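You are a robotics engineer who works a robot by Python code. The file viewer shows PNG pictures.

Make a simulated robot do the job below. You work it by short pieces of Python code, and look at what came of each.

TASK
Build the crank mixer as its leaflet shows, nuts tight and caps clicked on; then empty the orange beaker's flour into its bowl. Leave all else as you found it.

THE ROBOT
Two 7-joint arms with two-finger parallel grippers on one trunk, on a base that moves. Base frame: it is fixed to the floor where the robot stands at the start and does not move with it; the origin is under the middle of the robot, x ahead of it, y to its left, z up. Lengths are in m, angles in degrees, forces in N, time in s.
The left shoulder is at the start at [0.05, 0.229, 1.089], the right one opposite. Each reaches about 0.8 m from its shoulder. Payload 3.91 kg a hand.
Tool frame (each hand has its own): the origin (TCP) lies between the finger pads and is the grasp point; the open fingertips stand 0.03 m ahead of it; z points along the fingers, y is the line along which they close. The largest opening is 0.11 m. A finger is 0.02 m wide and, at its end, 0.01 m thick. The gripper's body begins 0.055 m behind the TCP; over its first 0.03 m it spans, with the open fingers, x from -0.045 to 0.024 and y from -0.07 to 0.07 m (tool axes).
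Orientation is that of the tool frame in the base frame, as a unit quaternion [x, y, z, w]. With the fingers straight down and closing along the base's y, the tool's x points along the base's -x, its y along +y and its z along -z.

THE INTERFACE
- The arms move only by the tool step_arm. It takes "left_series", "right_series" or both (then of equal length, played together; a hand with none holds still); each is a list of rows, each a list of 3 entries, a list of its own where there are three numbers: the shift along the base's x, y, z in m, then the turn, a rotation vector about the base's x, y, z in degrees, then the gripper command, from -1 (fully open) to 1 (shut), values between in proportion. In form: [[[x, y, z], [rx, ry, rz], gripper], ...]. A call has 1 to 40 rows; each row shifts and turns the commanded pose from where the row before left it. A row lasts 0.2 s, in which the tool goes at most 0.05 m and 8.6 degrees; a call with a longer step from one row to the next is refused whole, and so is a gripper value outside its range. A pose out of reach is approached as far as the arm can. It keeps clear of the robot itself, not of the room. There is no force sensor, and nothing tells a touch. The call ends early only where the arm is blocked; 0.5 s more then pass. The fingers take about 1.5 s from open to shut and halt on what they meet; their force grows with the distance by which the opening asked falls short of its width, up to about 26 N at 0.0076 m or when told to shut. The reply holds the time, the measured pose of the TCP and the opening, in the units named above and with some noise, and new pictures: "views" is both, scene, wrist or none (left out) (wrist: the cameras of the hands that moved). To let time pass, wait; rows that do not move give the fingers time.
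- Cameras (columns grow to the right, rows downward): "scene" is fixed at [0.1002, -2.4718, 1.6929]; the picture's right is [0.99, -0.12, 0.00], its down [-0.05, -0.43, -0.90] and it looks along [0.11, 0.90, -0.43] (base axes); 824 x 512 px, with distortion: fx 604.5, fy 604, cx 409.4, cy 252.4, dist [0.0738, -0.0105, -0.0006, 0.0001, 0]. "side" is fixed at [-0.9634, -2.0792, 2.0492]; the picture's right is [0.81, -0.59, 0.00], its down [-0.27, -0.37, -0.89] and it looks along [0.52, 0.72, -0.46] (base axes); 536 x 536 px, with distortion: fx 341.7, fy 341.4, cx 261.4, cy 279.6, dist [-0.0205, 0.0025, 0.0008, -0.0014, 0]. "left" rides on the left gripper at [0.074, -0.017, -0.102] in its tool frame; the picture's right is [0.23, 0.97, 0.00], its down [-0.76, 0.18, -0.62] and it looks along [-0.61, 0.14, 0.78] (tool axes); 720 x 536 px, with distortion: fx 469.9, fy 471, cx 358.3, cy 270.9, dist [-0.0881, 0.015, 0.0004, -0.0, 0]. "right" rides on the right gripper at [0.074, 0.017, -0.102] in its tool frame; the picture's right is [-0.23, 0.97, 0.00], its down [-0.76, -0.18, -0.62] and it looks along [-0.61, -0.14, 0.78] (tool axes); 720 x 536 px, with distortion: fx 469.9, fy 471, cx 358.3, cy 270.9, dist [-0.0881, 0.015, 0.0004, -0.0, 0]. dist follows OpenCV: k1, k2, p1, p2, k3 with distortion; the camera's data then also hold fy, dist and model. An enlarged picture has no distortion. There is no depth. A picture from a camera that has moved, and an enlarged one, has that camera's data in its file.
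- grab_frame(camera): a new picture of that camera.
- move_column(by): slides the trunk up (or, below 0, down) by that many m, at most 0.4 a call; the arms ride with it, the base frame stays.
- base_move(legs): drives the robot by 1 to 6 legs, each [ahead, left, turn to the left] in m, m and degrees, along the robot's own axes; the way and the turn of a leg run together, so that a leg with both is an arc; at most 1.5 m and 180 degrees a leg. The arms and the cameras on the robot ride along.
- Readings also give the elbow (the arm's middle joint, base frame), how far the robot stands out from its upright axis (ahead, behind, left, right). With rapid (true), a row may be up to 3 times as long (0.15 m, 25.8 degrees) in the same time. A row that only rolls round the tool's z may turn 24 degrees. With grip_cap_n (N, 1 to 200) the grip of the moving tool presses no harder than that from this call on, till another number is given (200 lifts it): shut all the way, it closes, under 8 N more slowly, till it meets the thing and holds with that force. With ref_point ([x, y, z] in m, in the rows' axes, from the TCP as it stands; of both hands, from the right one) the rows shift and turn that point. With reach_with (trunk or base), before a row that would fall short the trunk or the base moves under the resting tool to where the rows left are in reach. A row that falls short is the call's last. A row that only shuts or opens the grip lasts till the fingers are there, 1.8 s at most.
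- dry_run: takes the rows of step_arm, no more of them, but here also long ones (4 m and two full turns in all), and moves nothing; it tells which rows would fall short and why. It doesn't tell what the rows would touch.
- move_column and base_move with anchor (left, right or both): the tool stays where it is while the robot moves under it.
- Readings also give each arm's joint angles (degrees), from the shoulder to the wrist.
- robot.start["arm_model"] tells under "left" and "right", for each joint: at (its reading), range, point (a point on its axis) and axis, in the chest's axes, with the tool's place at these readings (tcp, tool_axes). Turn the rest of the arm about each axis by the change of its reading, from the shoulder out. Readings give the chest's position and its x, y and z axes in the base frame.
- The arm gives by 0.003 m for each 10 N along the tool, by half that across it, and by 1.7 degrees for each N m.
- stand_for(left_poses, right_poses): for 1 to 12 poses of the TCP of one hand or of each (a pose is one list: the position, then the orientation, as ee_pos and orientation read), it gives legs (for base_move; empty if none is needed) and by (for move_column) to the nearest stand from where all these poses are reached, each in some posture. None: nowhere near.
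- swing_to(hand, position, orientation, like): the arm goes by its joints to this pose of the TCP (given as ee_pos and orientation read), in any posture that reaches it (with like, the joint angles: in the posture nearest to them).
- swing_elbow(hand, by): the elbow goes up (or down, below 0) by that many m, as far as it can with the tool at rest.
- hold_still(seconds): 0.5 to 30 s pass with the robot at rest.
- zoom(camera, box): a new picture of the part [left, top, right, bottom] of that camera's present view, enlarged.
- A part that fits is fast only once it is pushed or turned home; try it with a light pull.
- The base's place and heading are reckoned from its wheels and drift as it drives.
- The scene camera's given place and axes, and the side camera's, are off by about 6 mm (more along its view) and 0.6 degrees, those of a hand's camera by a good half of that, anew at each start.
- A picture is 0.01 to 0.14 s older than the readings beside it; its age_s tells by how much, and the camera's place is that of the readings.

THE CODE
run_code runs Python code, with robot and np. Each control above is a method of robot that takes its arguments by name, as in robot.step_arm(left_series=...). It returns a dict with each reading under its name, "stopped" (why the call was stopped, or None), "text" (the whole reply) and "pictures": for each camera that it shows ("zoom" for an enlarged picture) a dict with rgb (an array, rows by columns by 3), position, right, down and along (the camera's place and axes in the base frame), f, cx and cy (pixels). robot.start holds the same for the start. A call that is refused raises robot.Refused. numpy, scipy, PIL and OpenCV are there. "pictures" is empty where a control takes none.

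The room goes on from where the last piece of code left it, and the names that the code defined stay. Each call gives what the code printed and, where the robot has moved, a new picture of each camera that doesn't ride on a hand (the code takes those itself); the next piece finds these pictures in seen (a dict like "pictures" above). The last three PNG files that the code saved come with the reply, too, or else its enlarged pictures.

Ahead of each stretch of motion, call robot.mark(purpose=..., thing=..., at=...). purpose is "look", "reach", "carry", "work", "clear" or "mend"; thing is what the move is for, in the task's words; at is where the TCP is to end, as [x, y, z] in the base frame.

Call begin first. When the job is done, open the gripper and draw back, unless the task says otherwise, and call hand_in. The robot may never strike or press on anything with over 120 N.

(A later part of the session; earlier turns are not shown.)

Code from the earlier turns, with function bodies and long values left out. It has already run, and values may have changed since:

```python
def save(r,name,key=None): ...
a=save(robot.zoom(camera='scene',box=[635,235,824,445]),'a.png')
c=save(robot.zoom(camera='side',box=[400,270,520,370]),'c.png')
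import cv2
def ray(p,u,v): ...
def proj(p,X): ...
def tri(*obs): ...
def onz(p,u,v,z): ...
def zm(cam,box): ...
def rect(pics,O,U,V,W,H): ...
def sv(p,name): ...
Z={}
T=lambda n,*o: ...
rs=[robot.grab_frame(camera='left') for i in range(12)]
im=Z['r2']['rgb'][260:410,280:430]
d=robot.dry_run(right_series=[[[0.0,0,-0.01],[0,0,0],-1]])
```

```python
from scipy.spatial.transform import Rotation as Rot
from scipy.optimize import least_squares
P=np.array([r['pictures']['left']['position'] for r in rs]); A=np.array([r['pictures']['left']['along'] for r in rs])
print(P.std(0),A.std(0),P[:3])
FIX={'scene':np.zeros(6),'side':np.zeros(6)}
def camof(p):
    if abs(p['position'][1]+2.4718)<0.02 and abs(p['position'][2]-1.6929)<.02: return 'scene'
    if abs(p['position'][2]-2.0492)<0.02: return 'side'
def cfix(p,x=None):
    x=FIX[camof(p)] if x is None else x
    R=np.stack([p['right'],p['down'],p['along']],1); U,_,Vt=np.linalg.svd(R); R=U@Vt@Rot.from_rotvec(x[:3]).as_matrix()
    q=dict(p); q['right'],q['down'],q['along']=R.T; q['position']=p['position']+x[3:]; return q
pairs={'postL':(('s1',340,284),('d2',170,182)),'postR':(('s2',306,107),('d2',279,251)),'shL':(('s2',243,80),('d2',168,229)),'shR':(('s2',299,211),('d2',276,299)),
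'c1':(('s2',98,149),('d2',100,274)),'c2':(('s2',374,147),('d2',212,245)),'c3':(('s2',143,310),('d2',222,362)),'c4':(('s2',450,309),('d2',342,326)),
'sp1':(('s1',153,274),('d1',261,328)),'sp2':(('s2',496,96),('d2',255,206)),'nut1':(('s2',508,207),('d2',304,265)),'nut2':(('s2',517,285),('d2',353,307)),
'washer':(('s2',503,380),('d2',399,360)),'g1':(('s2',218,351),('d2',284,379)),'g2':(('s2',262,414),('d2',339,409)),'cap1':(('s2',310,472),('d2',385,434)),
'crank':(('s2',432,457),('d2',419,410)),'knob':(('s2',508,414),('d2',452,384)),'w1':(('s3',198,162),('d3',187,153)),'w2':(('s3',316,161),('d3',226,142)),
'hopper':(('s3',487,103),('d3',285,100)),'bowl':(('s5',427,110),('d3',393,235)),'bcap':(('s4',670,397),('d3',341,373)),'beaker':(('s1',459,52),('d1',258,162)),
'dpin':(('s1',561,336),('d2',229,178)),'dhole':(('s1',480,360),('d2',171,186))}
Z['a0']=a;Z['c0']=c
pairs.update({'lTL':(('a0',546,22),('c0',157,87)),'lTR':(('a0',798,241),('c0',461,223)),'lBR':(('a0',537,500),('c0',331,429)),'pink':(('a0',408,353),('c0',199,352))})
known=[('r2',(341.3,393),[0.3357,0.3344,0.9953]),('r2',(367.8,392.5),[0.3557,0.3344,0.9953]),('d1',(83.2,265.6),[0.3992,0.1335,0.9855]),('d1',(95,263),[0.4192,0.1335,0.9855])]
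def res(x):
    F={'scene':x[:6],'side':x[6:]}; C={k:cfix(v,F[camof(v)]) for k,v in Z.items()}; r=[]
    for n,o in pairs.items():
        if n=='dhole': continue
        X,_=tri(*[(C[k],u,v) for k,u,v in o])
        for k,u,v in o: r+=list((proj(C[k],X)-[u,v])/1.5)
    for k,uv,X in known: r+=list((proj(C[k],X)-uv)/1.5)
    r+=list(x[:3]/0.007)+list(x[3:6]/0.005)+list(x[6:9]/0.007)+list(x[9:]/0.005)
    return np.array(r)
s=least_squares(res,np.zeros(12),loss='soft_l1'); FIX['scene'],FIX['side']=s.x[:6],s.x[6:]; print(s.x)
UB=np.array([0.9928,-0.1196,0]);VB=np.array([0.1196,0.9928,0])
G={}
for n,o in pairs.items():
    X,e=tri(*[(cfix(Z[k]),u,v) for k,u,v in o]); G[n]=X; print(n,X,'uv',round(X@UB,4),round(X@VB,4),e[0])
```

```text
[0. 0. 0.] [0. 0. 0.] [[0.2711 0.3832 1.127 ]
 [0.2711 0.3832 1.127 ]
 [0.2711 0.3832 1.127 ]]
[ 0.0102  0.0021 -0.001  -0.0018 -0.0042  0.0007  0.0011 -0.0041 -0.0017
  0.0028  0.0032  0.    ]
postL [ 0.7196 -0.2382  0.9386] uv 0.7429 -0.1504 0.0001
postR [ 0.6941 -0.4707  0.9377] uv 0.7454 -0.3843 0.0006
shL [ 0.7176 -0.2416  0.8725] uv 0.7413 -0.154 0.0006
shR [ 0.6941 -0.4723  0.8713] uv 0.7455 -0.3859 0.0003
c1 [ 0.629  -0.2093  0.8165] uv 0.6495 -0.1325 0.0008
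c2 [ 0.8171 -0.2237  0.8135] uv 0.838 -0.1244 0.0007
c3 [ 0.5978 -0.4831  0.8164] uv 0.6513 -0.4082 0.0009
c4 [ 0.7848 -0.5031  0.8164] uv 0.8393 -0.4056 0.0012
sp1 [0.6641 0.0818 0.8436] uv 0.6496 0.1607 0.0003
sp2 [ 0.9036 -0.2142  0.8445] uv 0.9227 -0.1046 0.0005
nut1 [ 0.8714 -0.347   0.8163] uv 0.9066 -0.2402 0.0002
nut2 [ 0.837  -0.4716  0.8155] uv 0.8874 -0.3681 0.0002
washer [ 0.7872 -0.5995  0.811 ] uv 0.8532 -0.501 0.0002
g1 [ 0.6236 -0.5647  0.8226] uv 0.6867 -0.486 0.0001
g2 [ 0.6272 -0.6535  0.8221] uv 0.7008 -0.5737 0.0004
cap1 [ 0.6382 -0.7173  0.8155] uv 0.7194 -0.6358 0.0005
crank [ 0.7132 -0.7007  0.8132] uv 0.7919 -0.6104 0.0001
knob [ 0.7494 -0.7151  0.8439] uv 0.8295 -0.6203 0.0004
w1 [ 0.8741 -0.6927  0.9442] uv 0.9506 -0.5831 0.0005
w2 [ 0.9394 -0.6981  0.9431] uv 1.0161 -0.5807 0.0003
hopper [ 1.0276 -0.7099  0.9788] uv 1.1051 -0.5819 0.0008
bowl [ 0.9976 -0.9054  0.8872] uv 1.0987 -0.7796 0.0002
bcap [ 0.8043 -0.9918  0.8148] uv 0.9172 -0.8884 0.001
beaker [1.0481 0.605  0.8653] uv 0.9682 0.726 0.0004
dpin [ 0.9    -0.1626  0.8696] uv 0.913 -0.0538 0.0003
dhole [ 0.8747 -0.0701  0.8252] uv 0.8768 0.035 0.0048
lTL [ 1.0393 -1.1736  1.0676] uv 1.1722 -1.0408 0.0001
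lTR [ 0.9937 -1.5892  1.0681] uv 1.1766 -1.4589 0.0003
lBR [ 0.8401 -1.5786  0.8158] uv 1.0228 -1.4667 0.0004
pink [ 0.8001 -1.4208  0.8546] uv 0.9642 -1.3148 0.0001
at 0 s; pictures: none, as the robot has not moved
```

```python
def quatR(q): return Rot.from_quat(q).as_matrix()
F0={}
for h,boxes in (('left',[[70,115,230,234],[480,195,640,314]]),('right',[[90,185,250,304],[500,110,660,229]])):
    ims=[]
    Rt=quatR(robot.start[h+'_orientation']); pt=np.array(robot.start[h+'_ee_pos'])
    p=robot.grab_frame(camera=h)['pictures'][h]
    print(h,Rt.T@(p['position']-pt),Rt.T@p['right'],Rt.T@p['down'],Rt.T@p['along'])
    for i,bx in enumerate(boxes):
        p=zm(h,bx); F0[h,i]=p; im=p['rgb'].copy()
        print({k:v for k,v in p.items() if k!='rgb'},im.shape)
        for s in (-1,1):
            for x in (-.01,.01):
                for y in (.055,.065):
                    q=proj(p,pt+Rt@[x,s*y,.03]); cv2.circle(im,tuple(int(round(v)) for v in q),3,(255,0,0),-1)
        ims.append(im)
    sv(np.hstack(ims),h+'.png')
```

```text
left [ 0.0744 -0.0162 -0.1018] [ 0.2247  0.9744 -0.0015] [-0.7641  0.1753 -0.6209] [-0.6047  0.1407  0.7839]
{'position': array([0.2711, 0.3832, 1.127 ]), 'right': array([-0.2247,  0.9744,  0.0011]), 'down': array([0.7629, 0.1753, 0.6224]), 'along': array([ 0.6063,  0.1407, -0.7827]), 'f': 1967.1, 'cx': 1260.8, 'cy': 687.8, 'age_s': 0.115} (540, 720, 3)
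{'position': array([0.2711, 0.3832, 1.127 ]), 'right': array([-0.2247,  0.9744,  0.0011]), 'down': array([0.7629, 0.1753, 0.6224]), 'along': array([ 0.6063,  0.1407, -0.7827]), 'f': 1999.8, 'cx': -521.2, 'cy': 342.5, 'age_s': 0.115} (540, 720, 3)
right [ 0.0744  0.0159 -0.1016] [-0.2262  0.9741 -0.0004] [-0.7607 -0.1768 -0.6246] [-0.6085 -0.141   0.781 ]
{'position': array([0.3348, 0.0948, 1.1171]), 'right': array([0.2281, 0.9736, 0.0004]), 'down': array([ 0.7603, -0.1783,  0.6246]), 'along': array([ 0.6082, -0.1422, -0.781 ]), 'f': 2011.4, 'cx': 1186.0, 'cy': 386.7, 'age_s': 0.127} (540, 720, 3)
{'position': array([0.3348, 0.0948, 1.1171]), 'right': array([0.2281, 0.9736, 0.0004]), 'down': array([ 0.7603, -0.1783,  0.6246]), 'along': array([ 0.6082, -0.1422, -0.781 ]), 'f': 1950.2, 'cx': -593.4, 'cy': 707.0, 'age_s': 0.127} (540, 720, 3)
at 0 s; pictures: left.png, right.png
```

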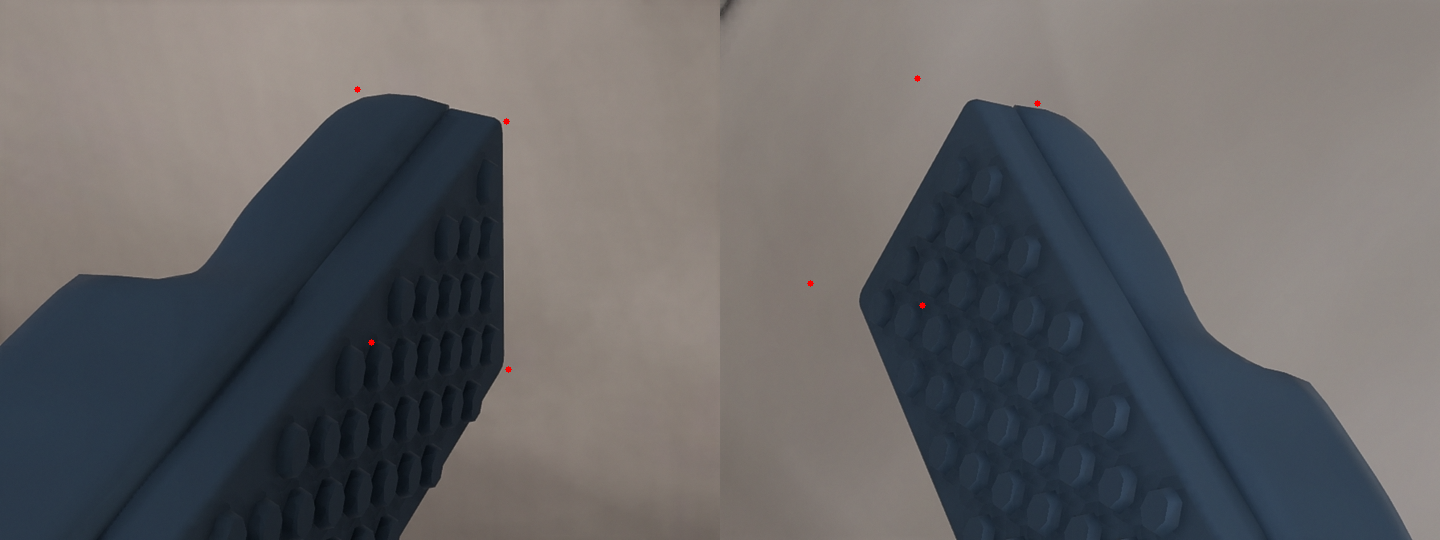

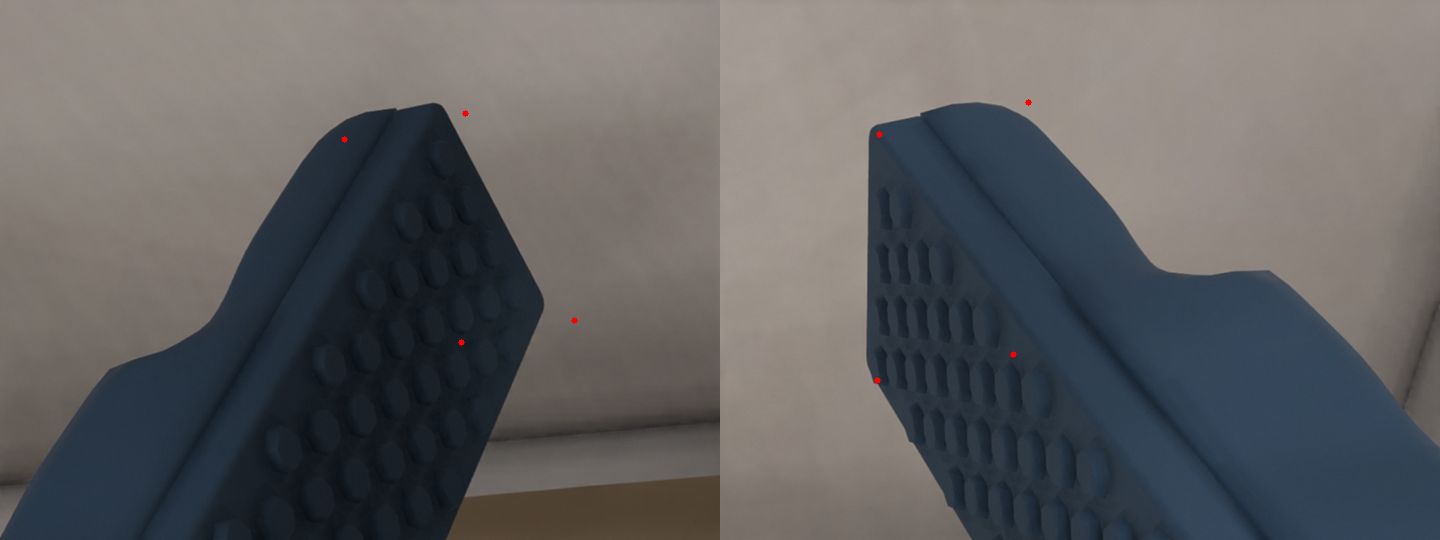

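```python
def orth(R):
    U,_,Vt=np.linalg.svd(R); return U@Vt
def mount(h):
    s=1 if h=='left' else -1
    r=np.array([0.2255*s,0.9742,0]);al=np.array([-0.6066,0.1408*s,0.7824]);d=np.cross(al,r)
    return orth(np.stack([r,d,al],1)),np.array([0.0744,-0.0163*s,-0.1017])
HC={'left':np.zeros(6),'right':np.zeros(6)}
def toolof(p,h):
    Rm,pm=mount(h); Rc=orth(np.stack([p['right'],p['down'],p['along']],1)); Rt=Rc@Rm.T
    return p['position']-Rt@pm,Rt
def hfix(p,h=None,x=None,tool=None):
    h=h or p['hand']; x=HC[h] if x is None else x
    Rm,pm=mount(h); pt,Rt=toolof(p,h) if tool is None else tool
    R=Rt@Rm@Rot.from_rotvec(x[:3]).as_matrix()
    q=dict(p); q['right'],q['down'],q['along']=R.T; q['position']=pt+Rt@(pm+x[3:]); return q
I3=(np.zeros(3),np.eye(3))
FING={'left':[(F0['left',0],(503,119),(.01,-1)),(F0['left',0],(504,367),(-.01,-1)),(F0['left',1],(250,98),(.01,1)),(F0['left',1],(138,299),(-.01,1))],
'right':[(F0['right',0],(440,101),(.01,-1)),(F0['right',0],(546,303),(-.01,-1)),(F0['right',1],(150,126),(.01,1)),(F0['right',1],(146,367),(-.01,1))]}
for h in FING:
    def res(x):
        r=[]
        for p,uv,(fx,s) in FING[h]: r+=list((proj(hfix(p,h,x[:6],I3),[fx*(1+x[7]),s*(.055+x[6]),.03])-uv)/2)
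        return np.r_[r,x[:3]/0.004,x[3:6]/0.003,x[6]/0.0005,x[7]/0.03]
    s=least_squares(res,np.zeros(8)); HC[h]=s.x[:6]; print(h,s.x,s.fun[:8])
AM=robot.start['arm_model']
def fk(h,q):
    m=AM[h]; R=np.eye(3); t=np.zeros(3); pts=[]
    for i in range(7):
        a_=np.array(m['axis'][i]);a_=a_/np.linalg.norm(a_);p_=np.array(m['point'][i]); pts.append(R@p_+t)
        Ri=Rot.from_rotvec(a_*np.radians(q[i]-m['at'][i])).as_matrix()
        t=t+R@(p_-Ri@p_); R=R@Ri
    return R@m['tcp']+t,R@orth(np.array(m['tool_axes']).T),np.array(pts)
def ik(h,p,R,q0,wq=0.02):
    rg=np.array(AM[h]['range']); 
    def f(q):
        a_,b_,_=fk(h,q); return np.r_[(a_-p)*1000,np.degrees(Rot.from_matrix(b_@R.T).as_rotvec())*3,(q-q0)*wq]
    s=least_squares(f,np.clip(q0,rg[:,0]+1.01,rg[:,1]-1.01),bounds=(rg[:,0]+1,rg[:,1]-1)); return s.x,np.linalg.norm(s.fun[:6])
for h in AM:
    _,_,pts=fk(h,AM[h]['at']); print(np.linalg.norm(pts[3]-pts[1]),np.linalg.norm(pts[5]-pts[3]))
    q=np.array(AM[h]['at']);
    for e in (2,10,20,30,40):
        q[3]=e; _,_,pts=fk(h,q); print(e,np.linalg.norm(pts[5]-pts[1]))
YB=-6.87
def W(u,v,z): return u*UB+v*VB+np.array([0,0,z])
def uvz(X): X=np.asarray(X); return np.array([X@UB,X@VB,X[2]])
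D0=np.diag([-1.,1,-1])
def Rz(a): return Rot.from_euler('z',a,degrees=True).as_matrix()
def RD(yaw): return Rz(yaw+YB)@D0   # fingers down; yaw 0: camera on the robot side, closing along the bench
def pose(p,R): return [float(v) for v in p]+[float(v) for v in Rot.from_matrix(R).as_quat()]
r=robot.stand_for(right_poses=[pose(W(1.01,-0.76,0.885),RD(-90)),pose(W(0.68,-0.33,0.9),RD(-60)),pose(W(1.016,-0.58,1.06),RD(0)),pose(W(0.687,-0.486,0.835),RD(0))],left_poses=[pose(W(0.65,0.16,0.86),RD(0)),pose(W(0.99,-0.05,0.86),RD(90)),pose(W(0.71,-0.27,0.96),RD(0))])
print(r['text'])
```

```text
left [ 0.0004  0.0003 -0.0043 -0.0019 -0.0013  0.0045  0.0005 -0.0319] [-0.0181  0.2525  0.0779  0.0691  0.0104 -0.6001 -0.1051  0.2451]
right [-0.0011  0.0016 -0.0044 -0.0017  0.0005  0.0003  0.0002 -0.0333] [-0.0926 -0.0093  0.2502  0.346  -0.395  -0.2154  0.3028 -0.0629]
0.31060832248991654 0.30065531759807607
2 0.6105583176423965
10 0.6111189177943638
20 0.6076350003888186
30 0.5995278718597472
40 0.5868592843592386
0.310665060796994 0.30074416037555907
2 0.6107043507999358
10 0.6112641898201262
20 0.6077783190689541
30 0.5996681380713257
40 0.5869954218714597
legs: [[0.375, -0.525, 0.0]]
by: 0.0
at 0 s; pictures: scene, side
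```

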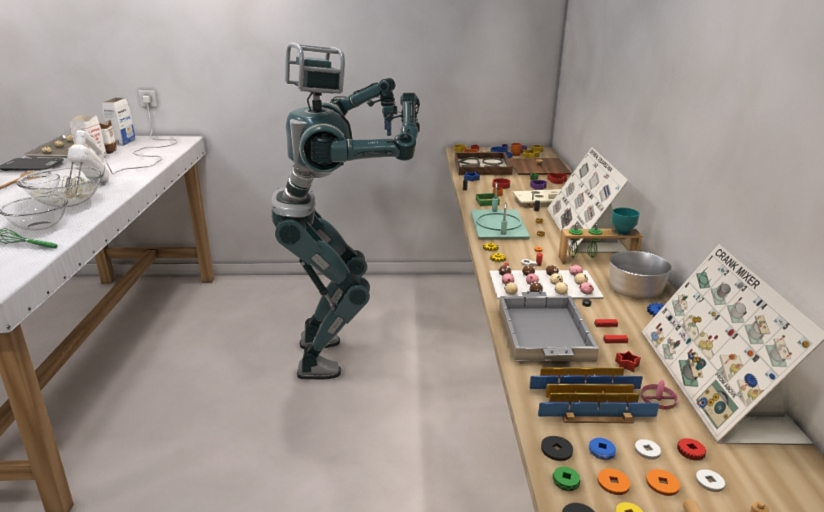

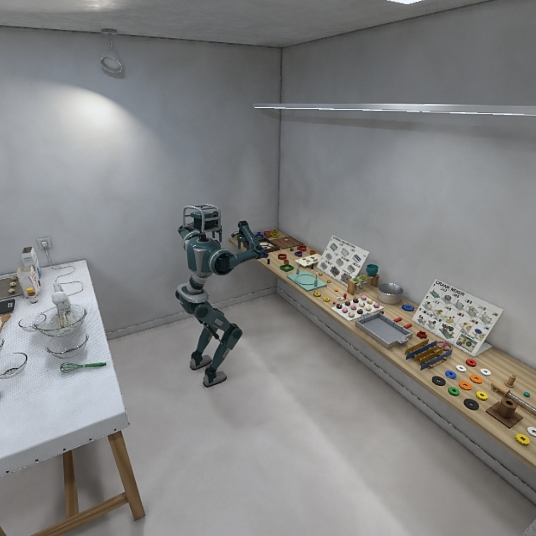

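```python
from scipy.ndimage import map_coordinates, gaussian_filter
def smooth(p,sig):
    key=('_sm',sig); c_=p.setdefault('_c',{})
    if key not in c_:
        if len(c_)>1: c_.clear()
        c_[key]=cv2.GaussianBlur(np.sqrt(p['rgb'].astype(np.float32)*255),(0,0),sig)
    return c_[key]
def edges(p,P3,T3,w,sig=1.0,near=1.0):
    q=proj(p,P3); t=proj(p,P3+T3*1e-4)-q; t/=np.linalg.norm(t,axis=1,keepdims=True)+1e-12; n=np.stack([t[:,1],-t[:,0]],1)
    s=np.arange(-w-1,w+1.01,0.5); S=q[:,None,:]+s[None,:,None]*n[:,None,:]; im=smooth(p,sig); H,Wd=im.shape[:2]
    v=0
    for k in (-1.5,0,1.5):
        S2=(S+k*t[:,None,:]).astype(np.float32); v=v+cv2.remap(im,S2[...,0],S2[...,1],cv2.INTER_LINEAR,borderMode=cv2.BORDER_REPLICATE)/3
    g=np.linalg.norm(v[:,2:]-v[:,:-2],axis=2); s=s[1:-1]
    gw=g*np.exp(-0.5*near*(s/w)**2)[None]; i=np.clip(gw.argmax(1),1,len(s)-2); r=np.arange(len(i))
    a_,b_,c_=g[r,i-1],g[r,i],g[r,i+1]; off=np.clip(0.5*(a_-c_)/(a_-2*b_+c_-1e-9),-1,1)*0.5
    e=q+(s[i]+off)[:,None]*n
    ok=(q[:,0]>3)&(q[:,0]<Wd-4)&(q[:,1]>3)&(q[:,1]<H-4)&(b_>2.0)&(i>1)&(i<len(s)-2)
    return e,n,ok,b_
def circ(c_,r,p=None,arc=(0,360),n=90,R=None):
    # arc in degrees, 0 = the side towards camera p
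    a0=0 if p is None else np.arctan2(*((p['position']-c_) if R is None else R.T@(p['position']-c_))[[1,0]])
    a_=a0+np.radians(np.linspace(arc[0],arc[1],n,endpoint=False)); E=np.stack([np.cos(a_),np.sin(a_),0*a_],1); Tn=np.stack([-np.sin(a_),np.cos(a_),0*a_],1)
    if R is not None: E=E@R.T;Tn=Tn@R.T
    return np.asarray(c_)+r*E,Tn
def seg(A,B,n=20):
    A=np.asarray(A,float);B=np.asarray(B,float); t=np.linspace(0.05,0.95,n)[:,None]; return A+t*(B-A),np.tile((B-A)/np.linalg.norm(B-A),(n,1))
def sides(c_,r,z0,z1,p,n=15):
    d=(np.asarray(c_)-p['position'])[:2]; L=np.linalg.norm(d); d=d/L; nn=np.array([-d[1],d[0]]); k=min(r/L,.99); o=[]
    for s in (-1,1):
        xy=np.asarray(c_)[:2]+r*(s*nn*np.sqrt(1-k*k)-d*k); o.append(seg(np.r_[xy,z0],np.r_[xy,z1],n))
    return np.vstack([o[0][0],o[1][0]]),np.vstack([o[0][1],o[1][1]])
def fit(model,x0,ws=(12,6,3,3),prior=None,sig=1.0,verbose=True):
    x=np.array(x0,float); x0=x.copy()
    for w in ws:
        E=[edges(p,P,Tn,w,sig) for p,(P,Tn) in model(x)]
        def f(x):
            r=[((proj(p,P)-e)*n).sum(1)[ok] for (p,(P,Tn)),(e,n,ok,g) in zip(model(x),E)]
            if prior is not None: r.append((x-x0)/np.array(prior))
            return np.concatenate(r)
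        s=least_squares(f,x,loss='cauchy',f_scale=max(0.5,w/6),x_scale='jac'); x=s.x
    fit.E=E
    if verbose: print('fit med px %.2f inl %.2f n %d'%(np.median(abs(s.fun)),np.mean(abs(s.fun)<1),len(s.fun)))
    return x
def show(items,name,crop=True,size=700,pad=25):
    ims={}
    for p,(P,Tn) in items: ims.setdefault(id(p['rgb']),[p,[]])[1].append(proj(p,P))
    out=[]
    for p,Q in ims.values():
        Q=np.vstack(Q); H,Wd=p['rgb'].shape[:2]
        if crop:
            lo=np.clip(Q.min(0)-pad,0,[Wd-20,H-20]).astype(int);hi=np.maximum(np.clip(Q.max(0)+pad,0,[Wd,H]).astype(int),lo+20)
        else: lo=np.array([0,0]);hi=np.array([Wd,H])
        k=min(size/(hi-lo)[0],size*0.8/(hi-lo)[1]); im=cv2.resize(p['rgb'][lo[1]:hi[1],lo[0]:hi[0]],None,fx=k,fy=k,interpolation=cv2.INTER_CUBIC)
        for q in ((Q-lo+.5)*k-.5):
            if abs(q).max()<5000: cv2.circle(im,(int(q[0]*16),int(q[1]*16)),20,(255,0,255),-1,cv2.LINE_AA,4)
        out.append(im)
    tile(out,name)
def tile(out,name,cols=2):
    out=[o['rgb'] if isinstance(o,dict) else o for o in out]
    H=max(o.shape[0] for o in out);Wd=max(o.shape[1] for o in out);cols=min(cols,len(out));rows=-(-len(out)//cols)
    im=np.zeros((H*rows,Wd*cols,3),np.uint8)
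    for i,o in enumerate(out): im[i//cols*H:i//cols*H+o.shape[0],i%cols*Wd:i%cols*Wd+o.shape[1]]=o
    sv(im,name)
def fz(cam,X,k=6):
    p=cfix(robot.start['pictures'][cam]); H,Wd=p['rgb'].shape[:2]; q=proj(p,X); w,h_=Wd/k/2,H/k/2
    q=np.clip(q,[w,h_],[Wd-w,H-h_]); return cfix(zm(cam,[int(q[0]-w),int(q[1]-h_),int(q[0]-w)+int(2*w),int(q[1]-h_)+int(2*h_)]))
REF={}
for bx in ([440,135,577,220],[455,185,592,270],[545,195,682,280],[475,255,612,340],[570,245,707,330],[490,320,700,450],[500,400,824,512]): REF['scene',tuple(bx)]=zm('scene',bx)
for bx in ([225,205,314,294],[270,230,359,319],[325,250,414,339],[350,290,470,410],[420,340,536,456]): REF['side',tuple(bx)]=zm('side',bx)
ps=[fz('scene',G['bowl']-[0,0,.03]),fz('side',G['bowl']-[0,0,.03])]
def mb(x): return [(p,circ(x[:3],x[3],p,(0,360))) for p in ps]+[(p,circ([x[0],x[1],x[4]],x[5],p,(-70,70),40)) for p in ps]
xb=fit(mb,np.r_[G['bowl'],0.089,0.805,0.079]); print(xb,uvz(xb[:3])); show(mb(xb),'a.png')
cb=(G['shL']+G['shR'])/2
ps2=[fz('scene',cb-[0,0,.02]),fz('side',cb-[0,0,.02])]
def mr(x): return [(p,circ(x[:3],x[3],p,(-60,60))) for p in ps2]+[(p,circ(x[:3],x[3],p,(120,240))) for p in ps2]+[(p,circ(x[:3],x[4],p,(-80,80))) for p in ps2]
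xr=fit(mr,[cb[0],cb[1],0.821,0.082,0.086],ws=(5,4,3,2)); print(xr,uvz(xr[:3])); show(mr(xr),'b.png')
```

```text
fit med px 0.32 inl 0.80 n 255
[ 0.9966 -0.9035  0.8887  0.0861  0.7989  0.0691] [ 1.0975 -0.7778  0.8887]
fit med px 0.24 inl 0.93 n 502
[ 0.7066 -0.3553  0.8217  0.0837  0.0843] [ 0.744  -0.2683  0.8217]
at 0 s; pictures: a.png, b.png
```

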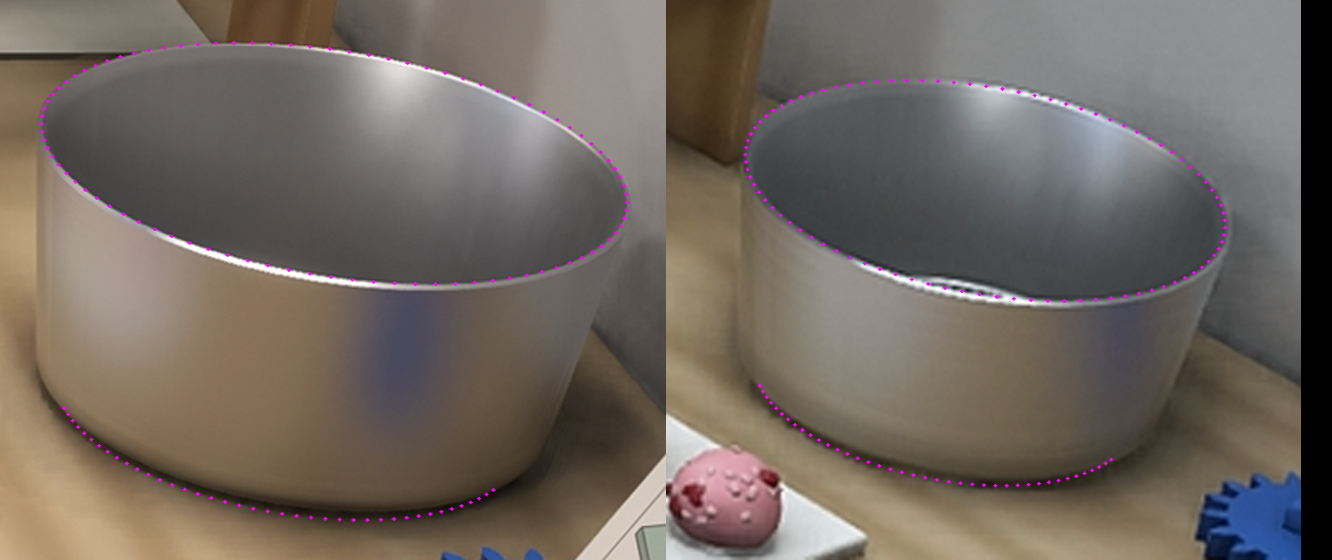

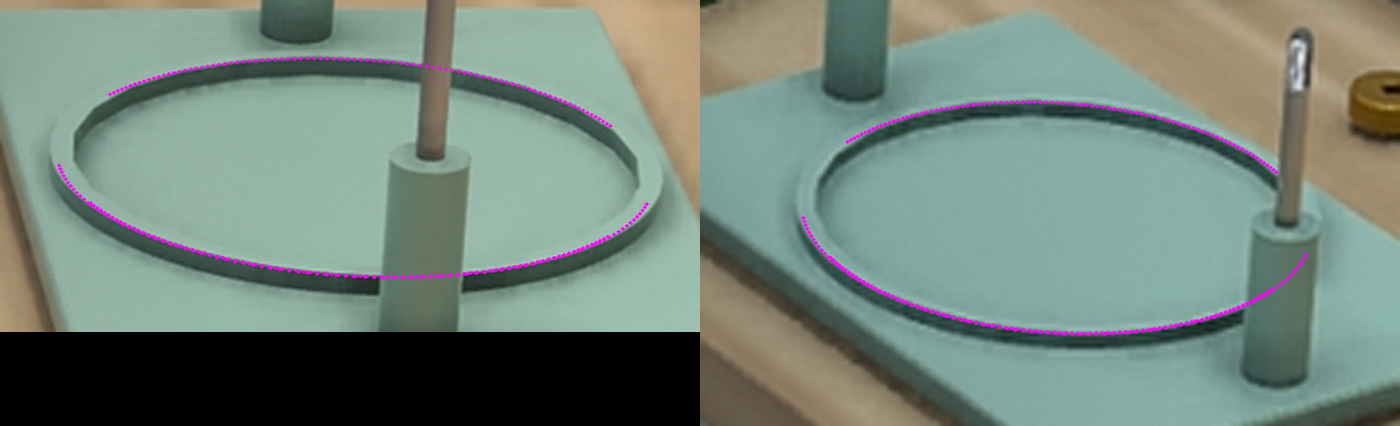

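```python
from scipy.spatial.transform import Slerp
S=dict(robot.start); CMD={}; LOG=[]
def upd(r,quiet=False):
    for k,v in r.items():
        if k!='pictures': S[k]=v
    LOG.append({k:v for k,v in r.items() if k not in('pictures','text')})
    if r.get('stopped'): print('STOPPED:',r['stopped'])
    return r
def meas(h):
    p=robot.grab_frame(camera=h)['pictures'][h]; return toolof(p,h)
def sync(h): CMD[h]=meas(h)
def stat(h):
    p,R=meas(h); pc,Rc=CMD[h]
    print(h,'t',S['t'],'uvz',uvz(p),'err mm',np.round(uvz(p-pc)*1000,2),'rot',np.round(uvz(np.degrees(Rot.from_matrix(R@Rc.T).as_rotvec())),2),'w',S[h+'_grip_width'],'q',S[h+'_joint angles'],'chest',uvz(S['chest position']))
def legto(u,v,hd=YB):
    x,y,a_=S['robot x, y, heading']; t=W(u,v,0); da=hd-a_
    d=Rz(-a_-da/2)@(t-[x,y,0]); return [float(d[0]),float(d[1]),float(da)]
def mark(purpose,thing,at): robot.mark(purpose=purpose,thing=thing,at=[round(float(v),3) for v in at])
mark('reach','bowl',W(1.01,-0.76,0.89))
r=upd(robot.move_column(by=0.11)); print(r['text'])
r=upd(robot.base_move(legs=[legto(0.425,-0.44)])); print(r['text'])
for h in ('left','right'): sync(h); stat(h)
def hg(h,box=None):
    p=robot.grab_frame(camera=h)['pictures'][h] if box is None else zm(h,box); p['hand']=h; p['n']=len(LOG); return p
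V={}
V['L0']=hg('left');V['R0']=hg('right'); tile([V['L0'],V['R0']],'a.png')
```

```text
t: 1.9
left_ee_pos: [0.3458, 0.4002, 1.1336]
left_orientation: [0.001, 1.0, 0.001, 0.001]
left_grip_width: 0.1099
left_joint angles: [75.4, 81.9, -49.0, 114.3, 99.5, -115.0, 33.7]
left_elbow: [0.1123, 0.5349, 1.1931]
right_ee_pos: [0.4089, 0.0781, 1.1249]
right_orientation: [0.001, 1.0, 0.0, 0.0]
right_grip_width: 0.11
right_joint angles: [87.2, -3.9, -64.3, 81.9, 83.0, -115.2, 83.5]
right_elbow: [0.356, -0.1892, 1.1924]
trunk travel left (down, up): [-0.419, 0.084]
robot x, y, heading: [0.0011, -0.0006, 0.0]
stands out: [0.454, 0.295, 0.598, 0.295]
chest position: [-0.0007, -0.0003, 1.1961]
chest axes: [[1.0, 0.0, -0.0001], [0.0, 1.0, -0.0001], [0.0001, 0.0001, 1.0]]
t: 6.7
left_ee_pos: [0.7649, -0.1353, 1.1352]
left_orientation: [0.056, 0.998, 0.0, -0.002]
left_grip_width: 0.1099
left_joint angles: [75.5, 81.8, -48.9, 114.2, 99.6, -115.1, 33.7]
left_elbow: [0.5446, 0.0245, 1.1944]
right_ee_pos: [0.7927, -0.4619, 1.126]
right_orientation: [0.057, 0.998, 0.0, 0.0]
right_grip_width: 0.11
right_joint angles: [87.2, -3.9, -64.2, 81.8, 83.0, -115.2, 83.4]
right_elbow: [0.7122, -0.7225, 1.1896]
trunk travel left (down, up): [-0.416, 0.087]
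robot x, y, heading: [0.3746, -0.4951, -6.6]
stands out: [0.454, 0.295, 0.598, 0.295]
chest position: [0.3773, -0.4938, 1.1966]
chest axes: [[0.9936, -0.1127, 0.0003], [0.1127, 0.9936, -0.0001], [-0.0002, 0.0001, 1.0]]
left t 6.7 uvz [ 0.7767 -0.0428  1.1351] err mm [0. 0. 0.] rot [0. 0. 0.] w 0.1099 q [75.5, 81.8, -48.9, 114.2, 99.6, -115.1, 33.7] chest [ 0.4336 -0.4451  1.1966]
right t 6.7 uvz [ 0.841  -0.3639  1.1247] err mm [0. 0. 0.] rot [0. 0. 0.] w 0.11 q [87.2, -3.9, -64.2, 81.8, 83.0, -115.2, 83.4] chest [ 0.4336 -0.4451  1.1966]
at 7 s; pictures: scene, side, a.png
```

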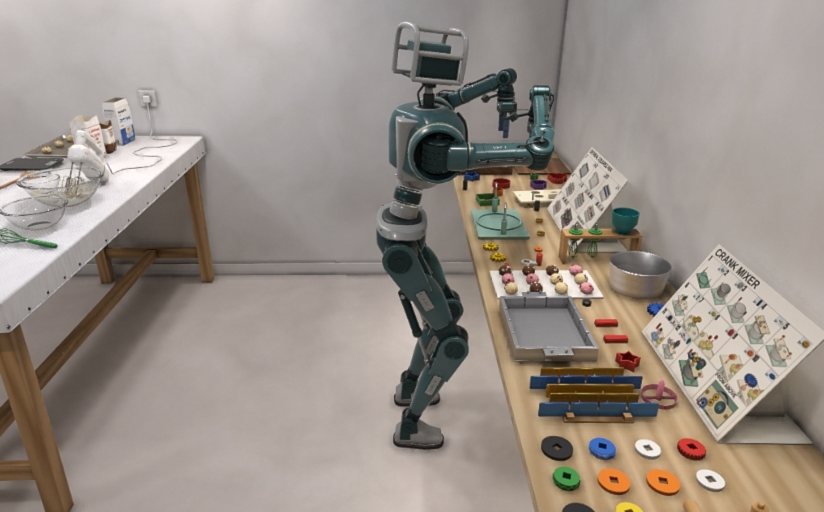

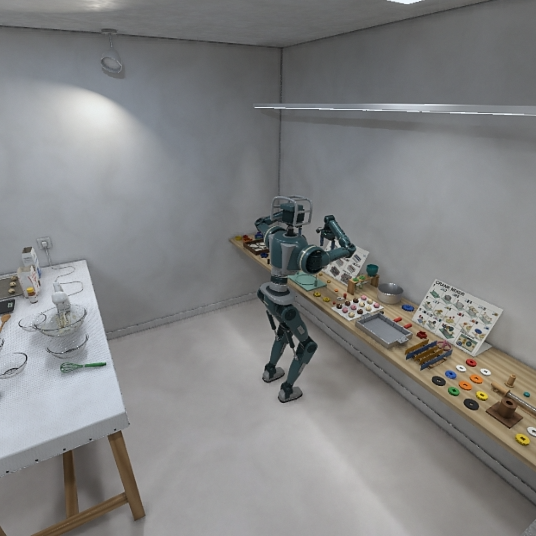

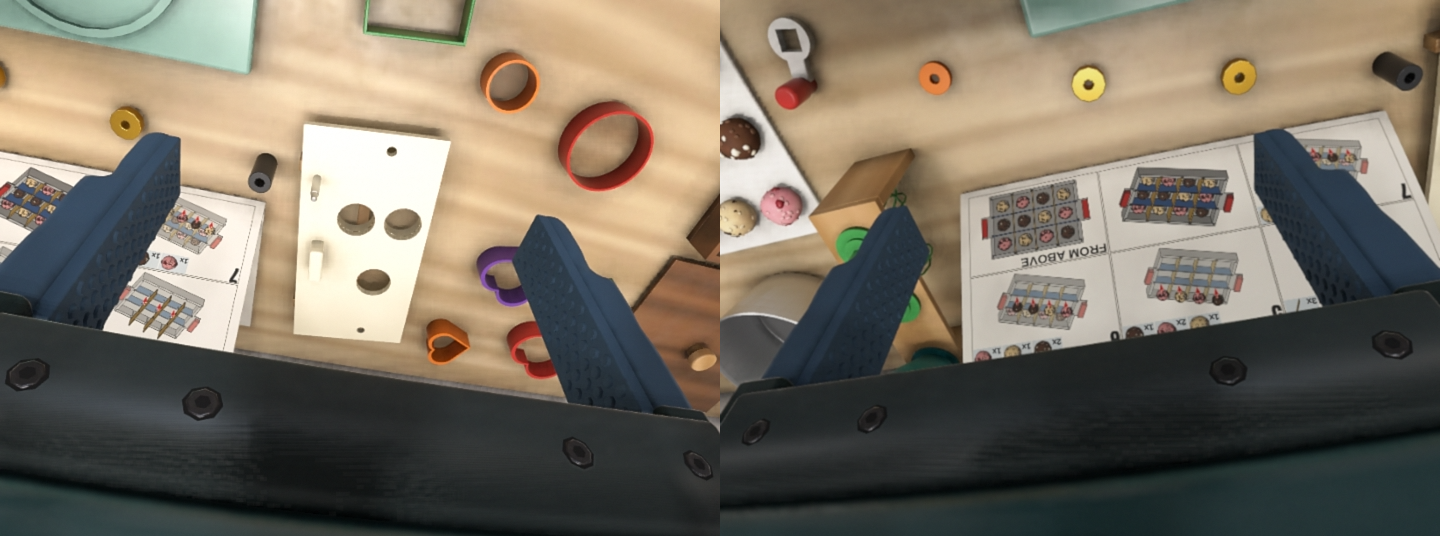

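```python
def hz(h,X,size,k=None):
    p=hfix(hg(h)); q=proj(p,X); d=(np.asarray(X)-p['position'])@p['along']
    hh=max(45,size/d*470/2); w=hh*720/536; hh=min(hh,267);w=min(w,359)
    q=np.clip(q,[w,hh],[720-w,536-hh]); return hg(h,[int(q[0]-w),int(q[1]-hh),int(q[0]-w)+int(2*w),int(q[1]-hh)+int(2*hh)])
def cam(p): return hfix(p) if 'hand' in p else (p if p.get('fixed') else cfix(p))
for n in ('nut1','sp2','dpin','c2'): print('L',n,proj(hfix(V['L0']),G[n]))
for n in ('nut1','nut2','sp2','washer','crank','w1','w2','c4'): print('R',n,proj(hfix(V['R0']),G[n]))
V['L0deck1']=hg('left',[285,115,465,249]);V['L0deck2']=hg('left',[270,215,450,349])
V['L0nut1']=hg('left',[67,78,187,168]);V['L0sp2']=hg('left',[202,130,322,220]);V['L0oc']=hg('left',[450,37,570,127]);V['L0rc']=hg('left',[530,90,680,202])
V['R0nut1']=hg('right',[458,31,578,121]);V['R0nut2']=hg('right',[308,38,428,128]);V['R0wa']=hg('right',[155,33,275,123]);V['R0sp2']=hg('right',[600,27,720,117]);V['R0cr']=hg('right',[10,10,150,114]);V['R0w1']=hg('right',[80,200,200,290])
tile([V[k] for k in ('L0deck1','L0deck2','L0nut1','L0sp2')],'a.png')
tile([V[k] for k in ('R0nut1','R0nut2','R0wa','R0cr')],'b.png')
```

```text
L nut1 [119.8806 120.475 ]
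L sp2 [257.0938 179.2902]
L dpin [310.9826 195.1199]
L c2 [251.9073  72.8466]
R nut1 [517.4168  73.3303]
R nut2 [365.8879  81.3291]
R sp2 [692.2745  72.9026]
R washer [207.4795  75.7871]
R crank [60.3175 37.5874]
R w1 [118.0673 274.1601]
R w2 [159.6271 329.8919]
R c4 [308.3449  33.4977]
at 7 s; pictures: a.png, b.png
```

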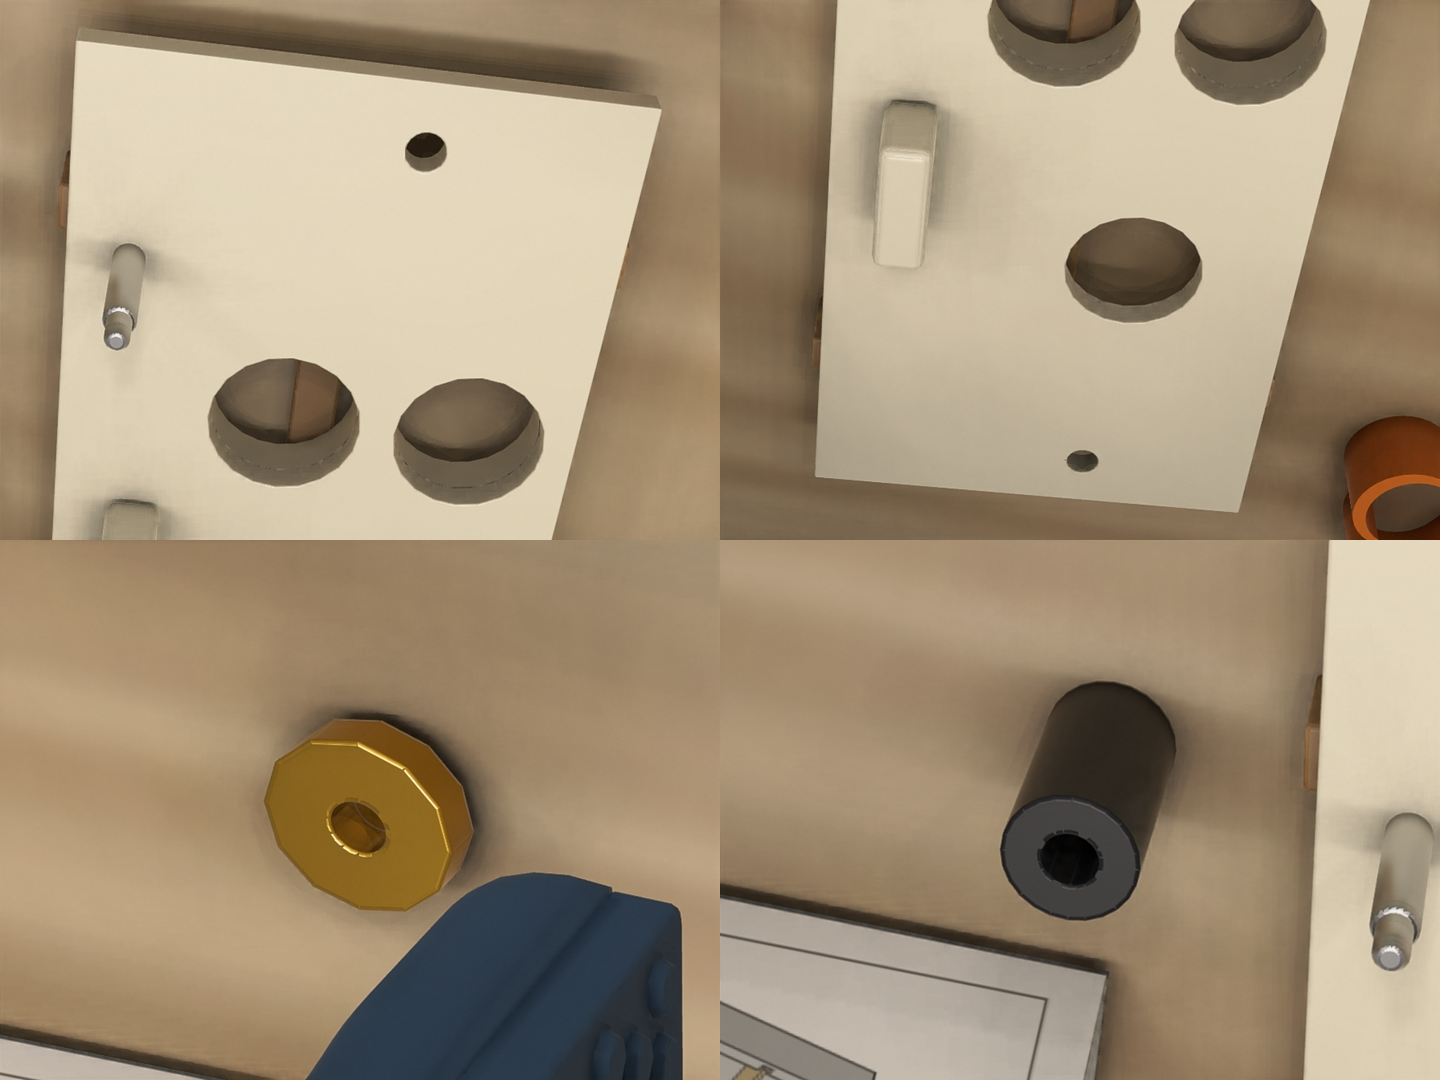

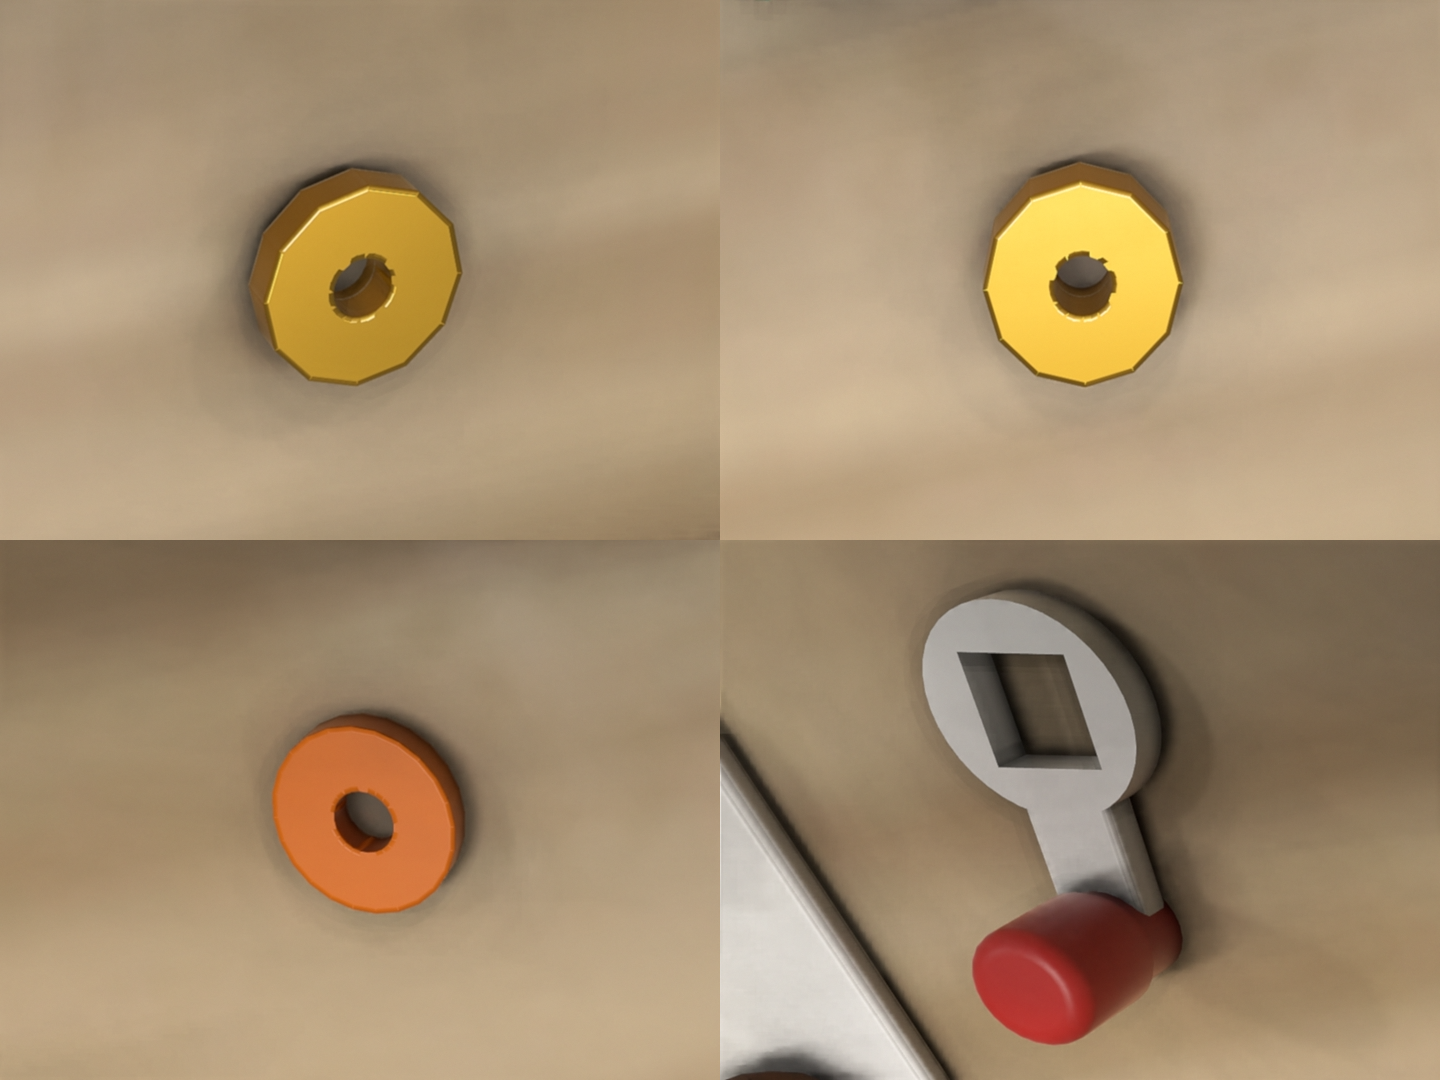

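```python
OBS=[]; LM={}; LR={}; STN={}; STAND=['A']; STT={'A':np.zeros(3)}; SHOW=[]
def stT(x): return Rz(np.degrees(x[2])),np.array([x[0],x[1],0])   # odometry -> map
def hg(h,box=None):
    p=robot.grab_frame(camera=h)['pictures'][h] if box is None else zm(h,box); p['hand']=h; p['n']=len(LOG); p['stand']=STAND[0]; return p
for k in V: V[k]['stand']='A'
def stool(h,rep,stand,dx=None,st=None):
    Rs,ts=stT(STT[stand] if st is None else st); pt,Rt=rep; pt=Rs@pt+ts;Rt=Rs@Rt
    if dx is not None: pt=pt+dx[3:]; Rt=Rot.from_rotvec(dx[:3]).as_matrix()@Rt
    return pt,Rt
def ptool(p):
    h=p['hand']; return stool(h,toolof(p,h),p['stand'],STN.get((h,p['n']),{}).get('dx'))
def cam(p):
    p.setdefault('_c',{})
    if 'hand' in p: return hfix(p,tool=ptool(p))
    return cfix(p)
def hz(h,X,size):
    p=cam(hg(h)); q=proj(p,X); d=(np.asarray(X)-p['position'])@p['along']
    hh=max(45,size/d*470/2); w=hh*720/536; hh=min(hh,267);w=min(w,359)
    q=np.clip(q,[w,hh],[720-w,536-hh]); return hg(h,[int(q[0]-w),int(q[1]-hh),int(q[0]-w)+int(2*w),int(q[1]-hh)+int(2*hh)])
def fz(cn,X,k=6):
    p=cfix(robot.start['pictures'][cn]); H,Wd=p['rgb'].shape[:2]; q=proj(p,X); w,h_=Wd/k/2,H/k/2
    q=np.clip(q,[w,h_],[Wd-w,H-h_]); return zm(cn,[int(q[0]-w),int(q[1]-h_),int(q[0]-w)+int(2*w),int(q[1]-h_)+int(2*h_)])
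def addobs(p,name,X,r=None,sig=1.0,rname=None):
    c_=cam(p); Rc=np.stack([c_['right'],c_['down'],c_['along']],1); d=Rc.T@(X-c_['position'])
    if 'hand' in p:
        key=(p['hand'],p['n']); STN.setdefault(key,{'rep':toolof(p,p['hand']),'stand':p['stand'],'dx':np.zeros(6)})
    else: key=(camof(p),0)
    OBS[:]=[o for o in OBS if not(o['key']==key and o['name']==name)]
    OBS.append(dict(key=key,name=name,d=d/np.linalg.norm(d),ratio=None if r is None else r/np.linalg.norm(d),sig=sig,rname=rname or name))
    LM.setdefault(name,np.array(X))
    if r is not None: LR.setdefault(rname or name,r)
def ocirc(p,name,uv=None,z=None,r=None,arcs=((0,360),),ws=(10,5,3,2),ratio=True,sig=1.0,rname=None,add=True):
    c_=cam(p); z=LM[name][2] if z is None else z; r=LR[rname or name] if r is None else r
    X=np.r_[LM[name][:2],z] if uv is None else onz(c_,uv[0],uv[1],z)
    m=lambda x:[(c_,circ([x[0],x[1],z],x[2],c_,a_,max(12,int((a_[1]-a_[0])/4)))) for a_ in arcs]
    x=fit(m,[X[0],X[1],r],ws=ws,verbose=False); X=np.array([x[0],x[1],z]); SHOW.extend(m(x))
    rr=np.concatenate([((proj(c_,P)-e)*n).sum(1)[ok] for (_,(P,_t)),(e,n,ok,g) in zip(m(x),fit.E)])
    print(name,'uvz',uvz(X),'r %.5f med %.2f n %d'%(x[2],np.median(abs(rr)),len(rr)))
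    if add: addobs(p,name,X,x[2] if ratio else None,sig,rname)
    return X,x[2]
def opt(p,name,uv,z=None,sig=2.0):
    X=onz(cam(p),uv[0],uv[1],LM[name][2] if z is None else z); addobs(p,name,X,None,sig); return X
def flush(name,size=480,cols=3):
    ims={}
    for p,(P,Tn) in SHOW: ims.setdefault(id(p),[p,[]])[1].append(proj(p,P))
    out=[]
    for p,Q in ims.values():
        Q=np.vstack(Q); H,Wd=p['rgb'].shape[:2]; pad=20
        lo=np.clip(Q.min(0)-pad,0,[Wd-20,H-20]).astype(int);hi=np.maximum(np.clip(Q.max(0)+pad,0,[Wd,H]).astype(int),lo+20)
        k=min(size/(hi-lo)[0],size*0.8/(hi-lo)[1]); im=cv2.resize(p['rgb'][lo[1]:hi[1],lo[0]:hi[0]],None,fx=k,fy=k,interpolation=cv2.INTER_CUBIC)
        for q in ((Q-lo+.5)*k-.5):
            if abs(q).max()<5000: cv2.circle(im,(int(q[0]*16),int(q[1]*16)),16,(255,0,255),-1,cv2.LINE_AA,4)
        out.append(im)
    SHOW.clear(); tile(out,name,cols)
ocirc(V['L0deck1'],'dhL',(426,152),0.829,0.0045)
ocirc(V['L0deck1'],'dw1',(284,422),0.829,0.0185)
ocirc(V['L0deck1'],'dw2',(469,441),0.829,0.0185)
ocirc(V['L0deck2'],'dhop',(414,270),0.829,0.0185)
ocirc(V['L0deck2'],'dhR',(362,461),0.829,0.0045)
ocirc(V['L0nut1'],'nut1',(357,286),0.816,0.0145,arcs=((90,270),),rname='nut',ratio=False,add=False)
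opt(V['L0nut1'],'nut1',(357,286),0.816);opt(V['R0nut1'],'nut1',(363,287),0.816);opt(V['R0nut2'],'nut2',(363,285),0.816)
ocirc(V['L0sp2'],'sp2',(350,318),0.844,0.0105,rname='sp')
ocirc(V['R0wa'],'washer',(364,281),0.811,0.0135)
flush('a.png')
tile([V['R0sp2'],V['L0oc'],V['L0rc'],V['R0w1']],'b.png')
```

```text
dhL uvz [0.874  0.0109 0.829 ] r 0.00477 med 0.08 n 90
dw1 uvz [ 0.9537 -0.0037  0.829 ] r 0.01930 med 0.20 n 90
dw2 uvz [0.9479 0.0439 0.829 ] r 0.01930 med 0.21 n 90
dhop uvz [1.0289 0.0344 0.829 ] r 0.01924 med 0.17 n 90
dhR uvz [1.1061 0.0387 0.829 ] r 0.00473 med 0.06 n 90
nut1 uvz [ 0.91   -0.2356  0.816 ] r 0.01451 med 0.49 n 45
sp2 uvz [ 0.9262 -0.1022  0.844 ] r 0.01063 med 0.44 n 85
washer uvz [ 0.8572 -0.4961  0.811 ] r 0.01372 med 0.22 n 90
at 7 s; pictures: a.png, b.png
```

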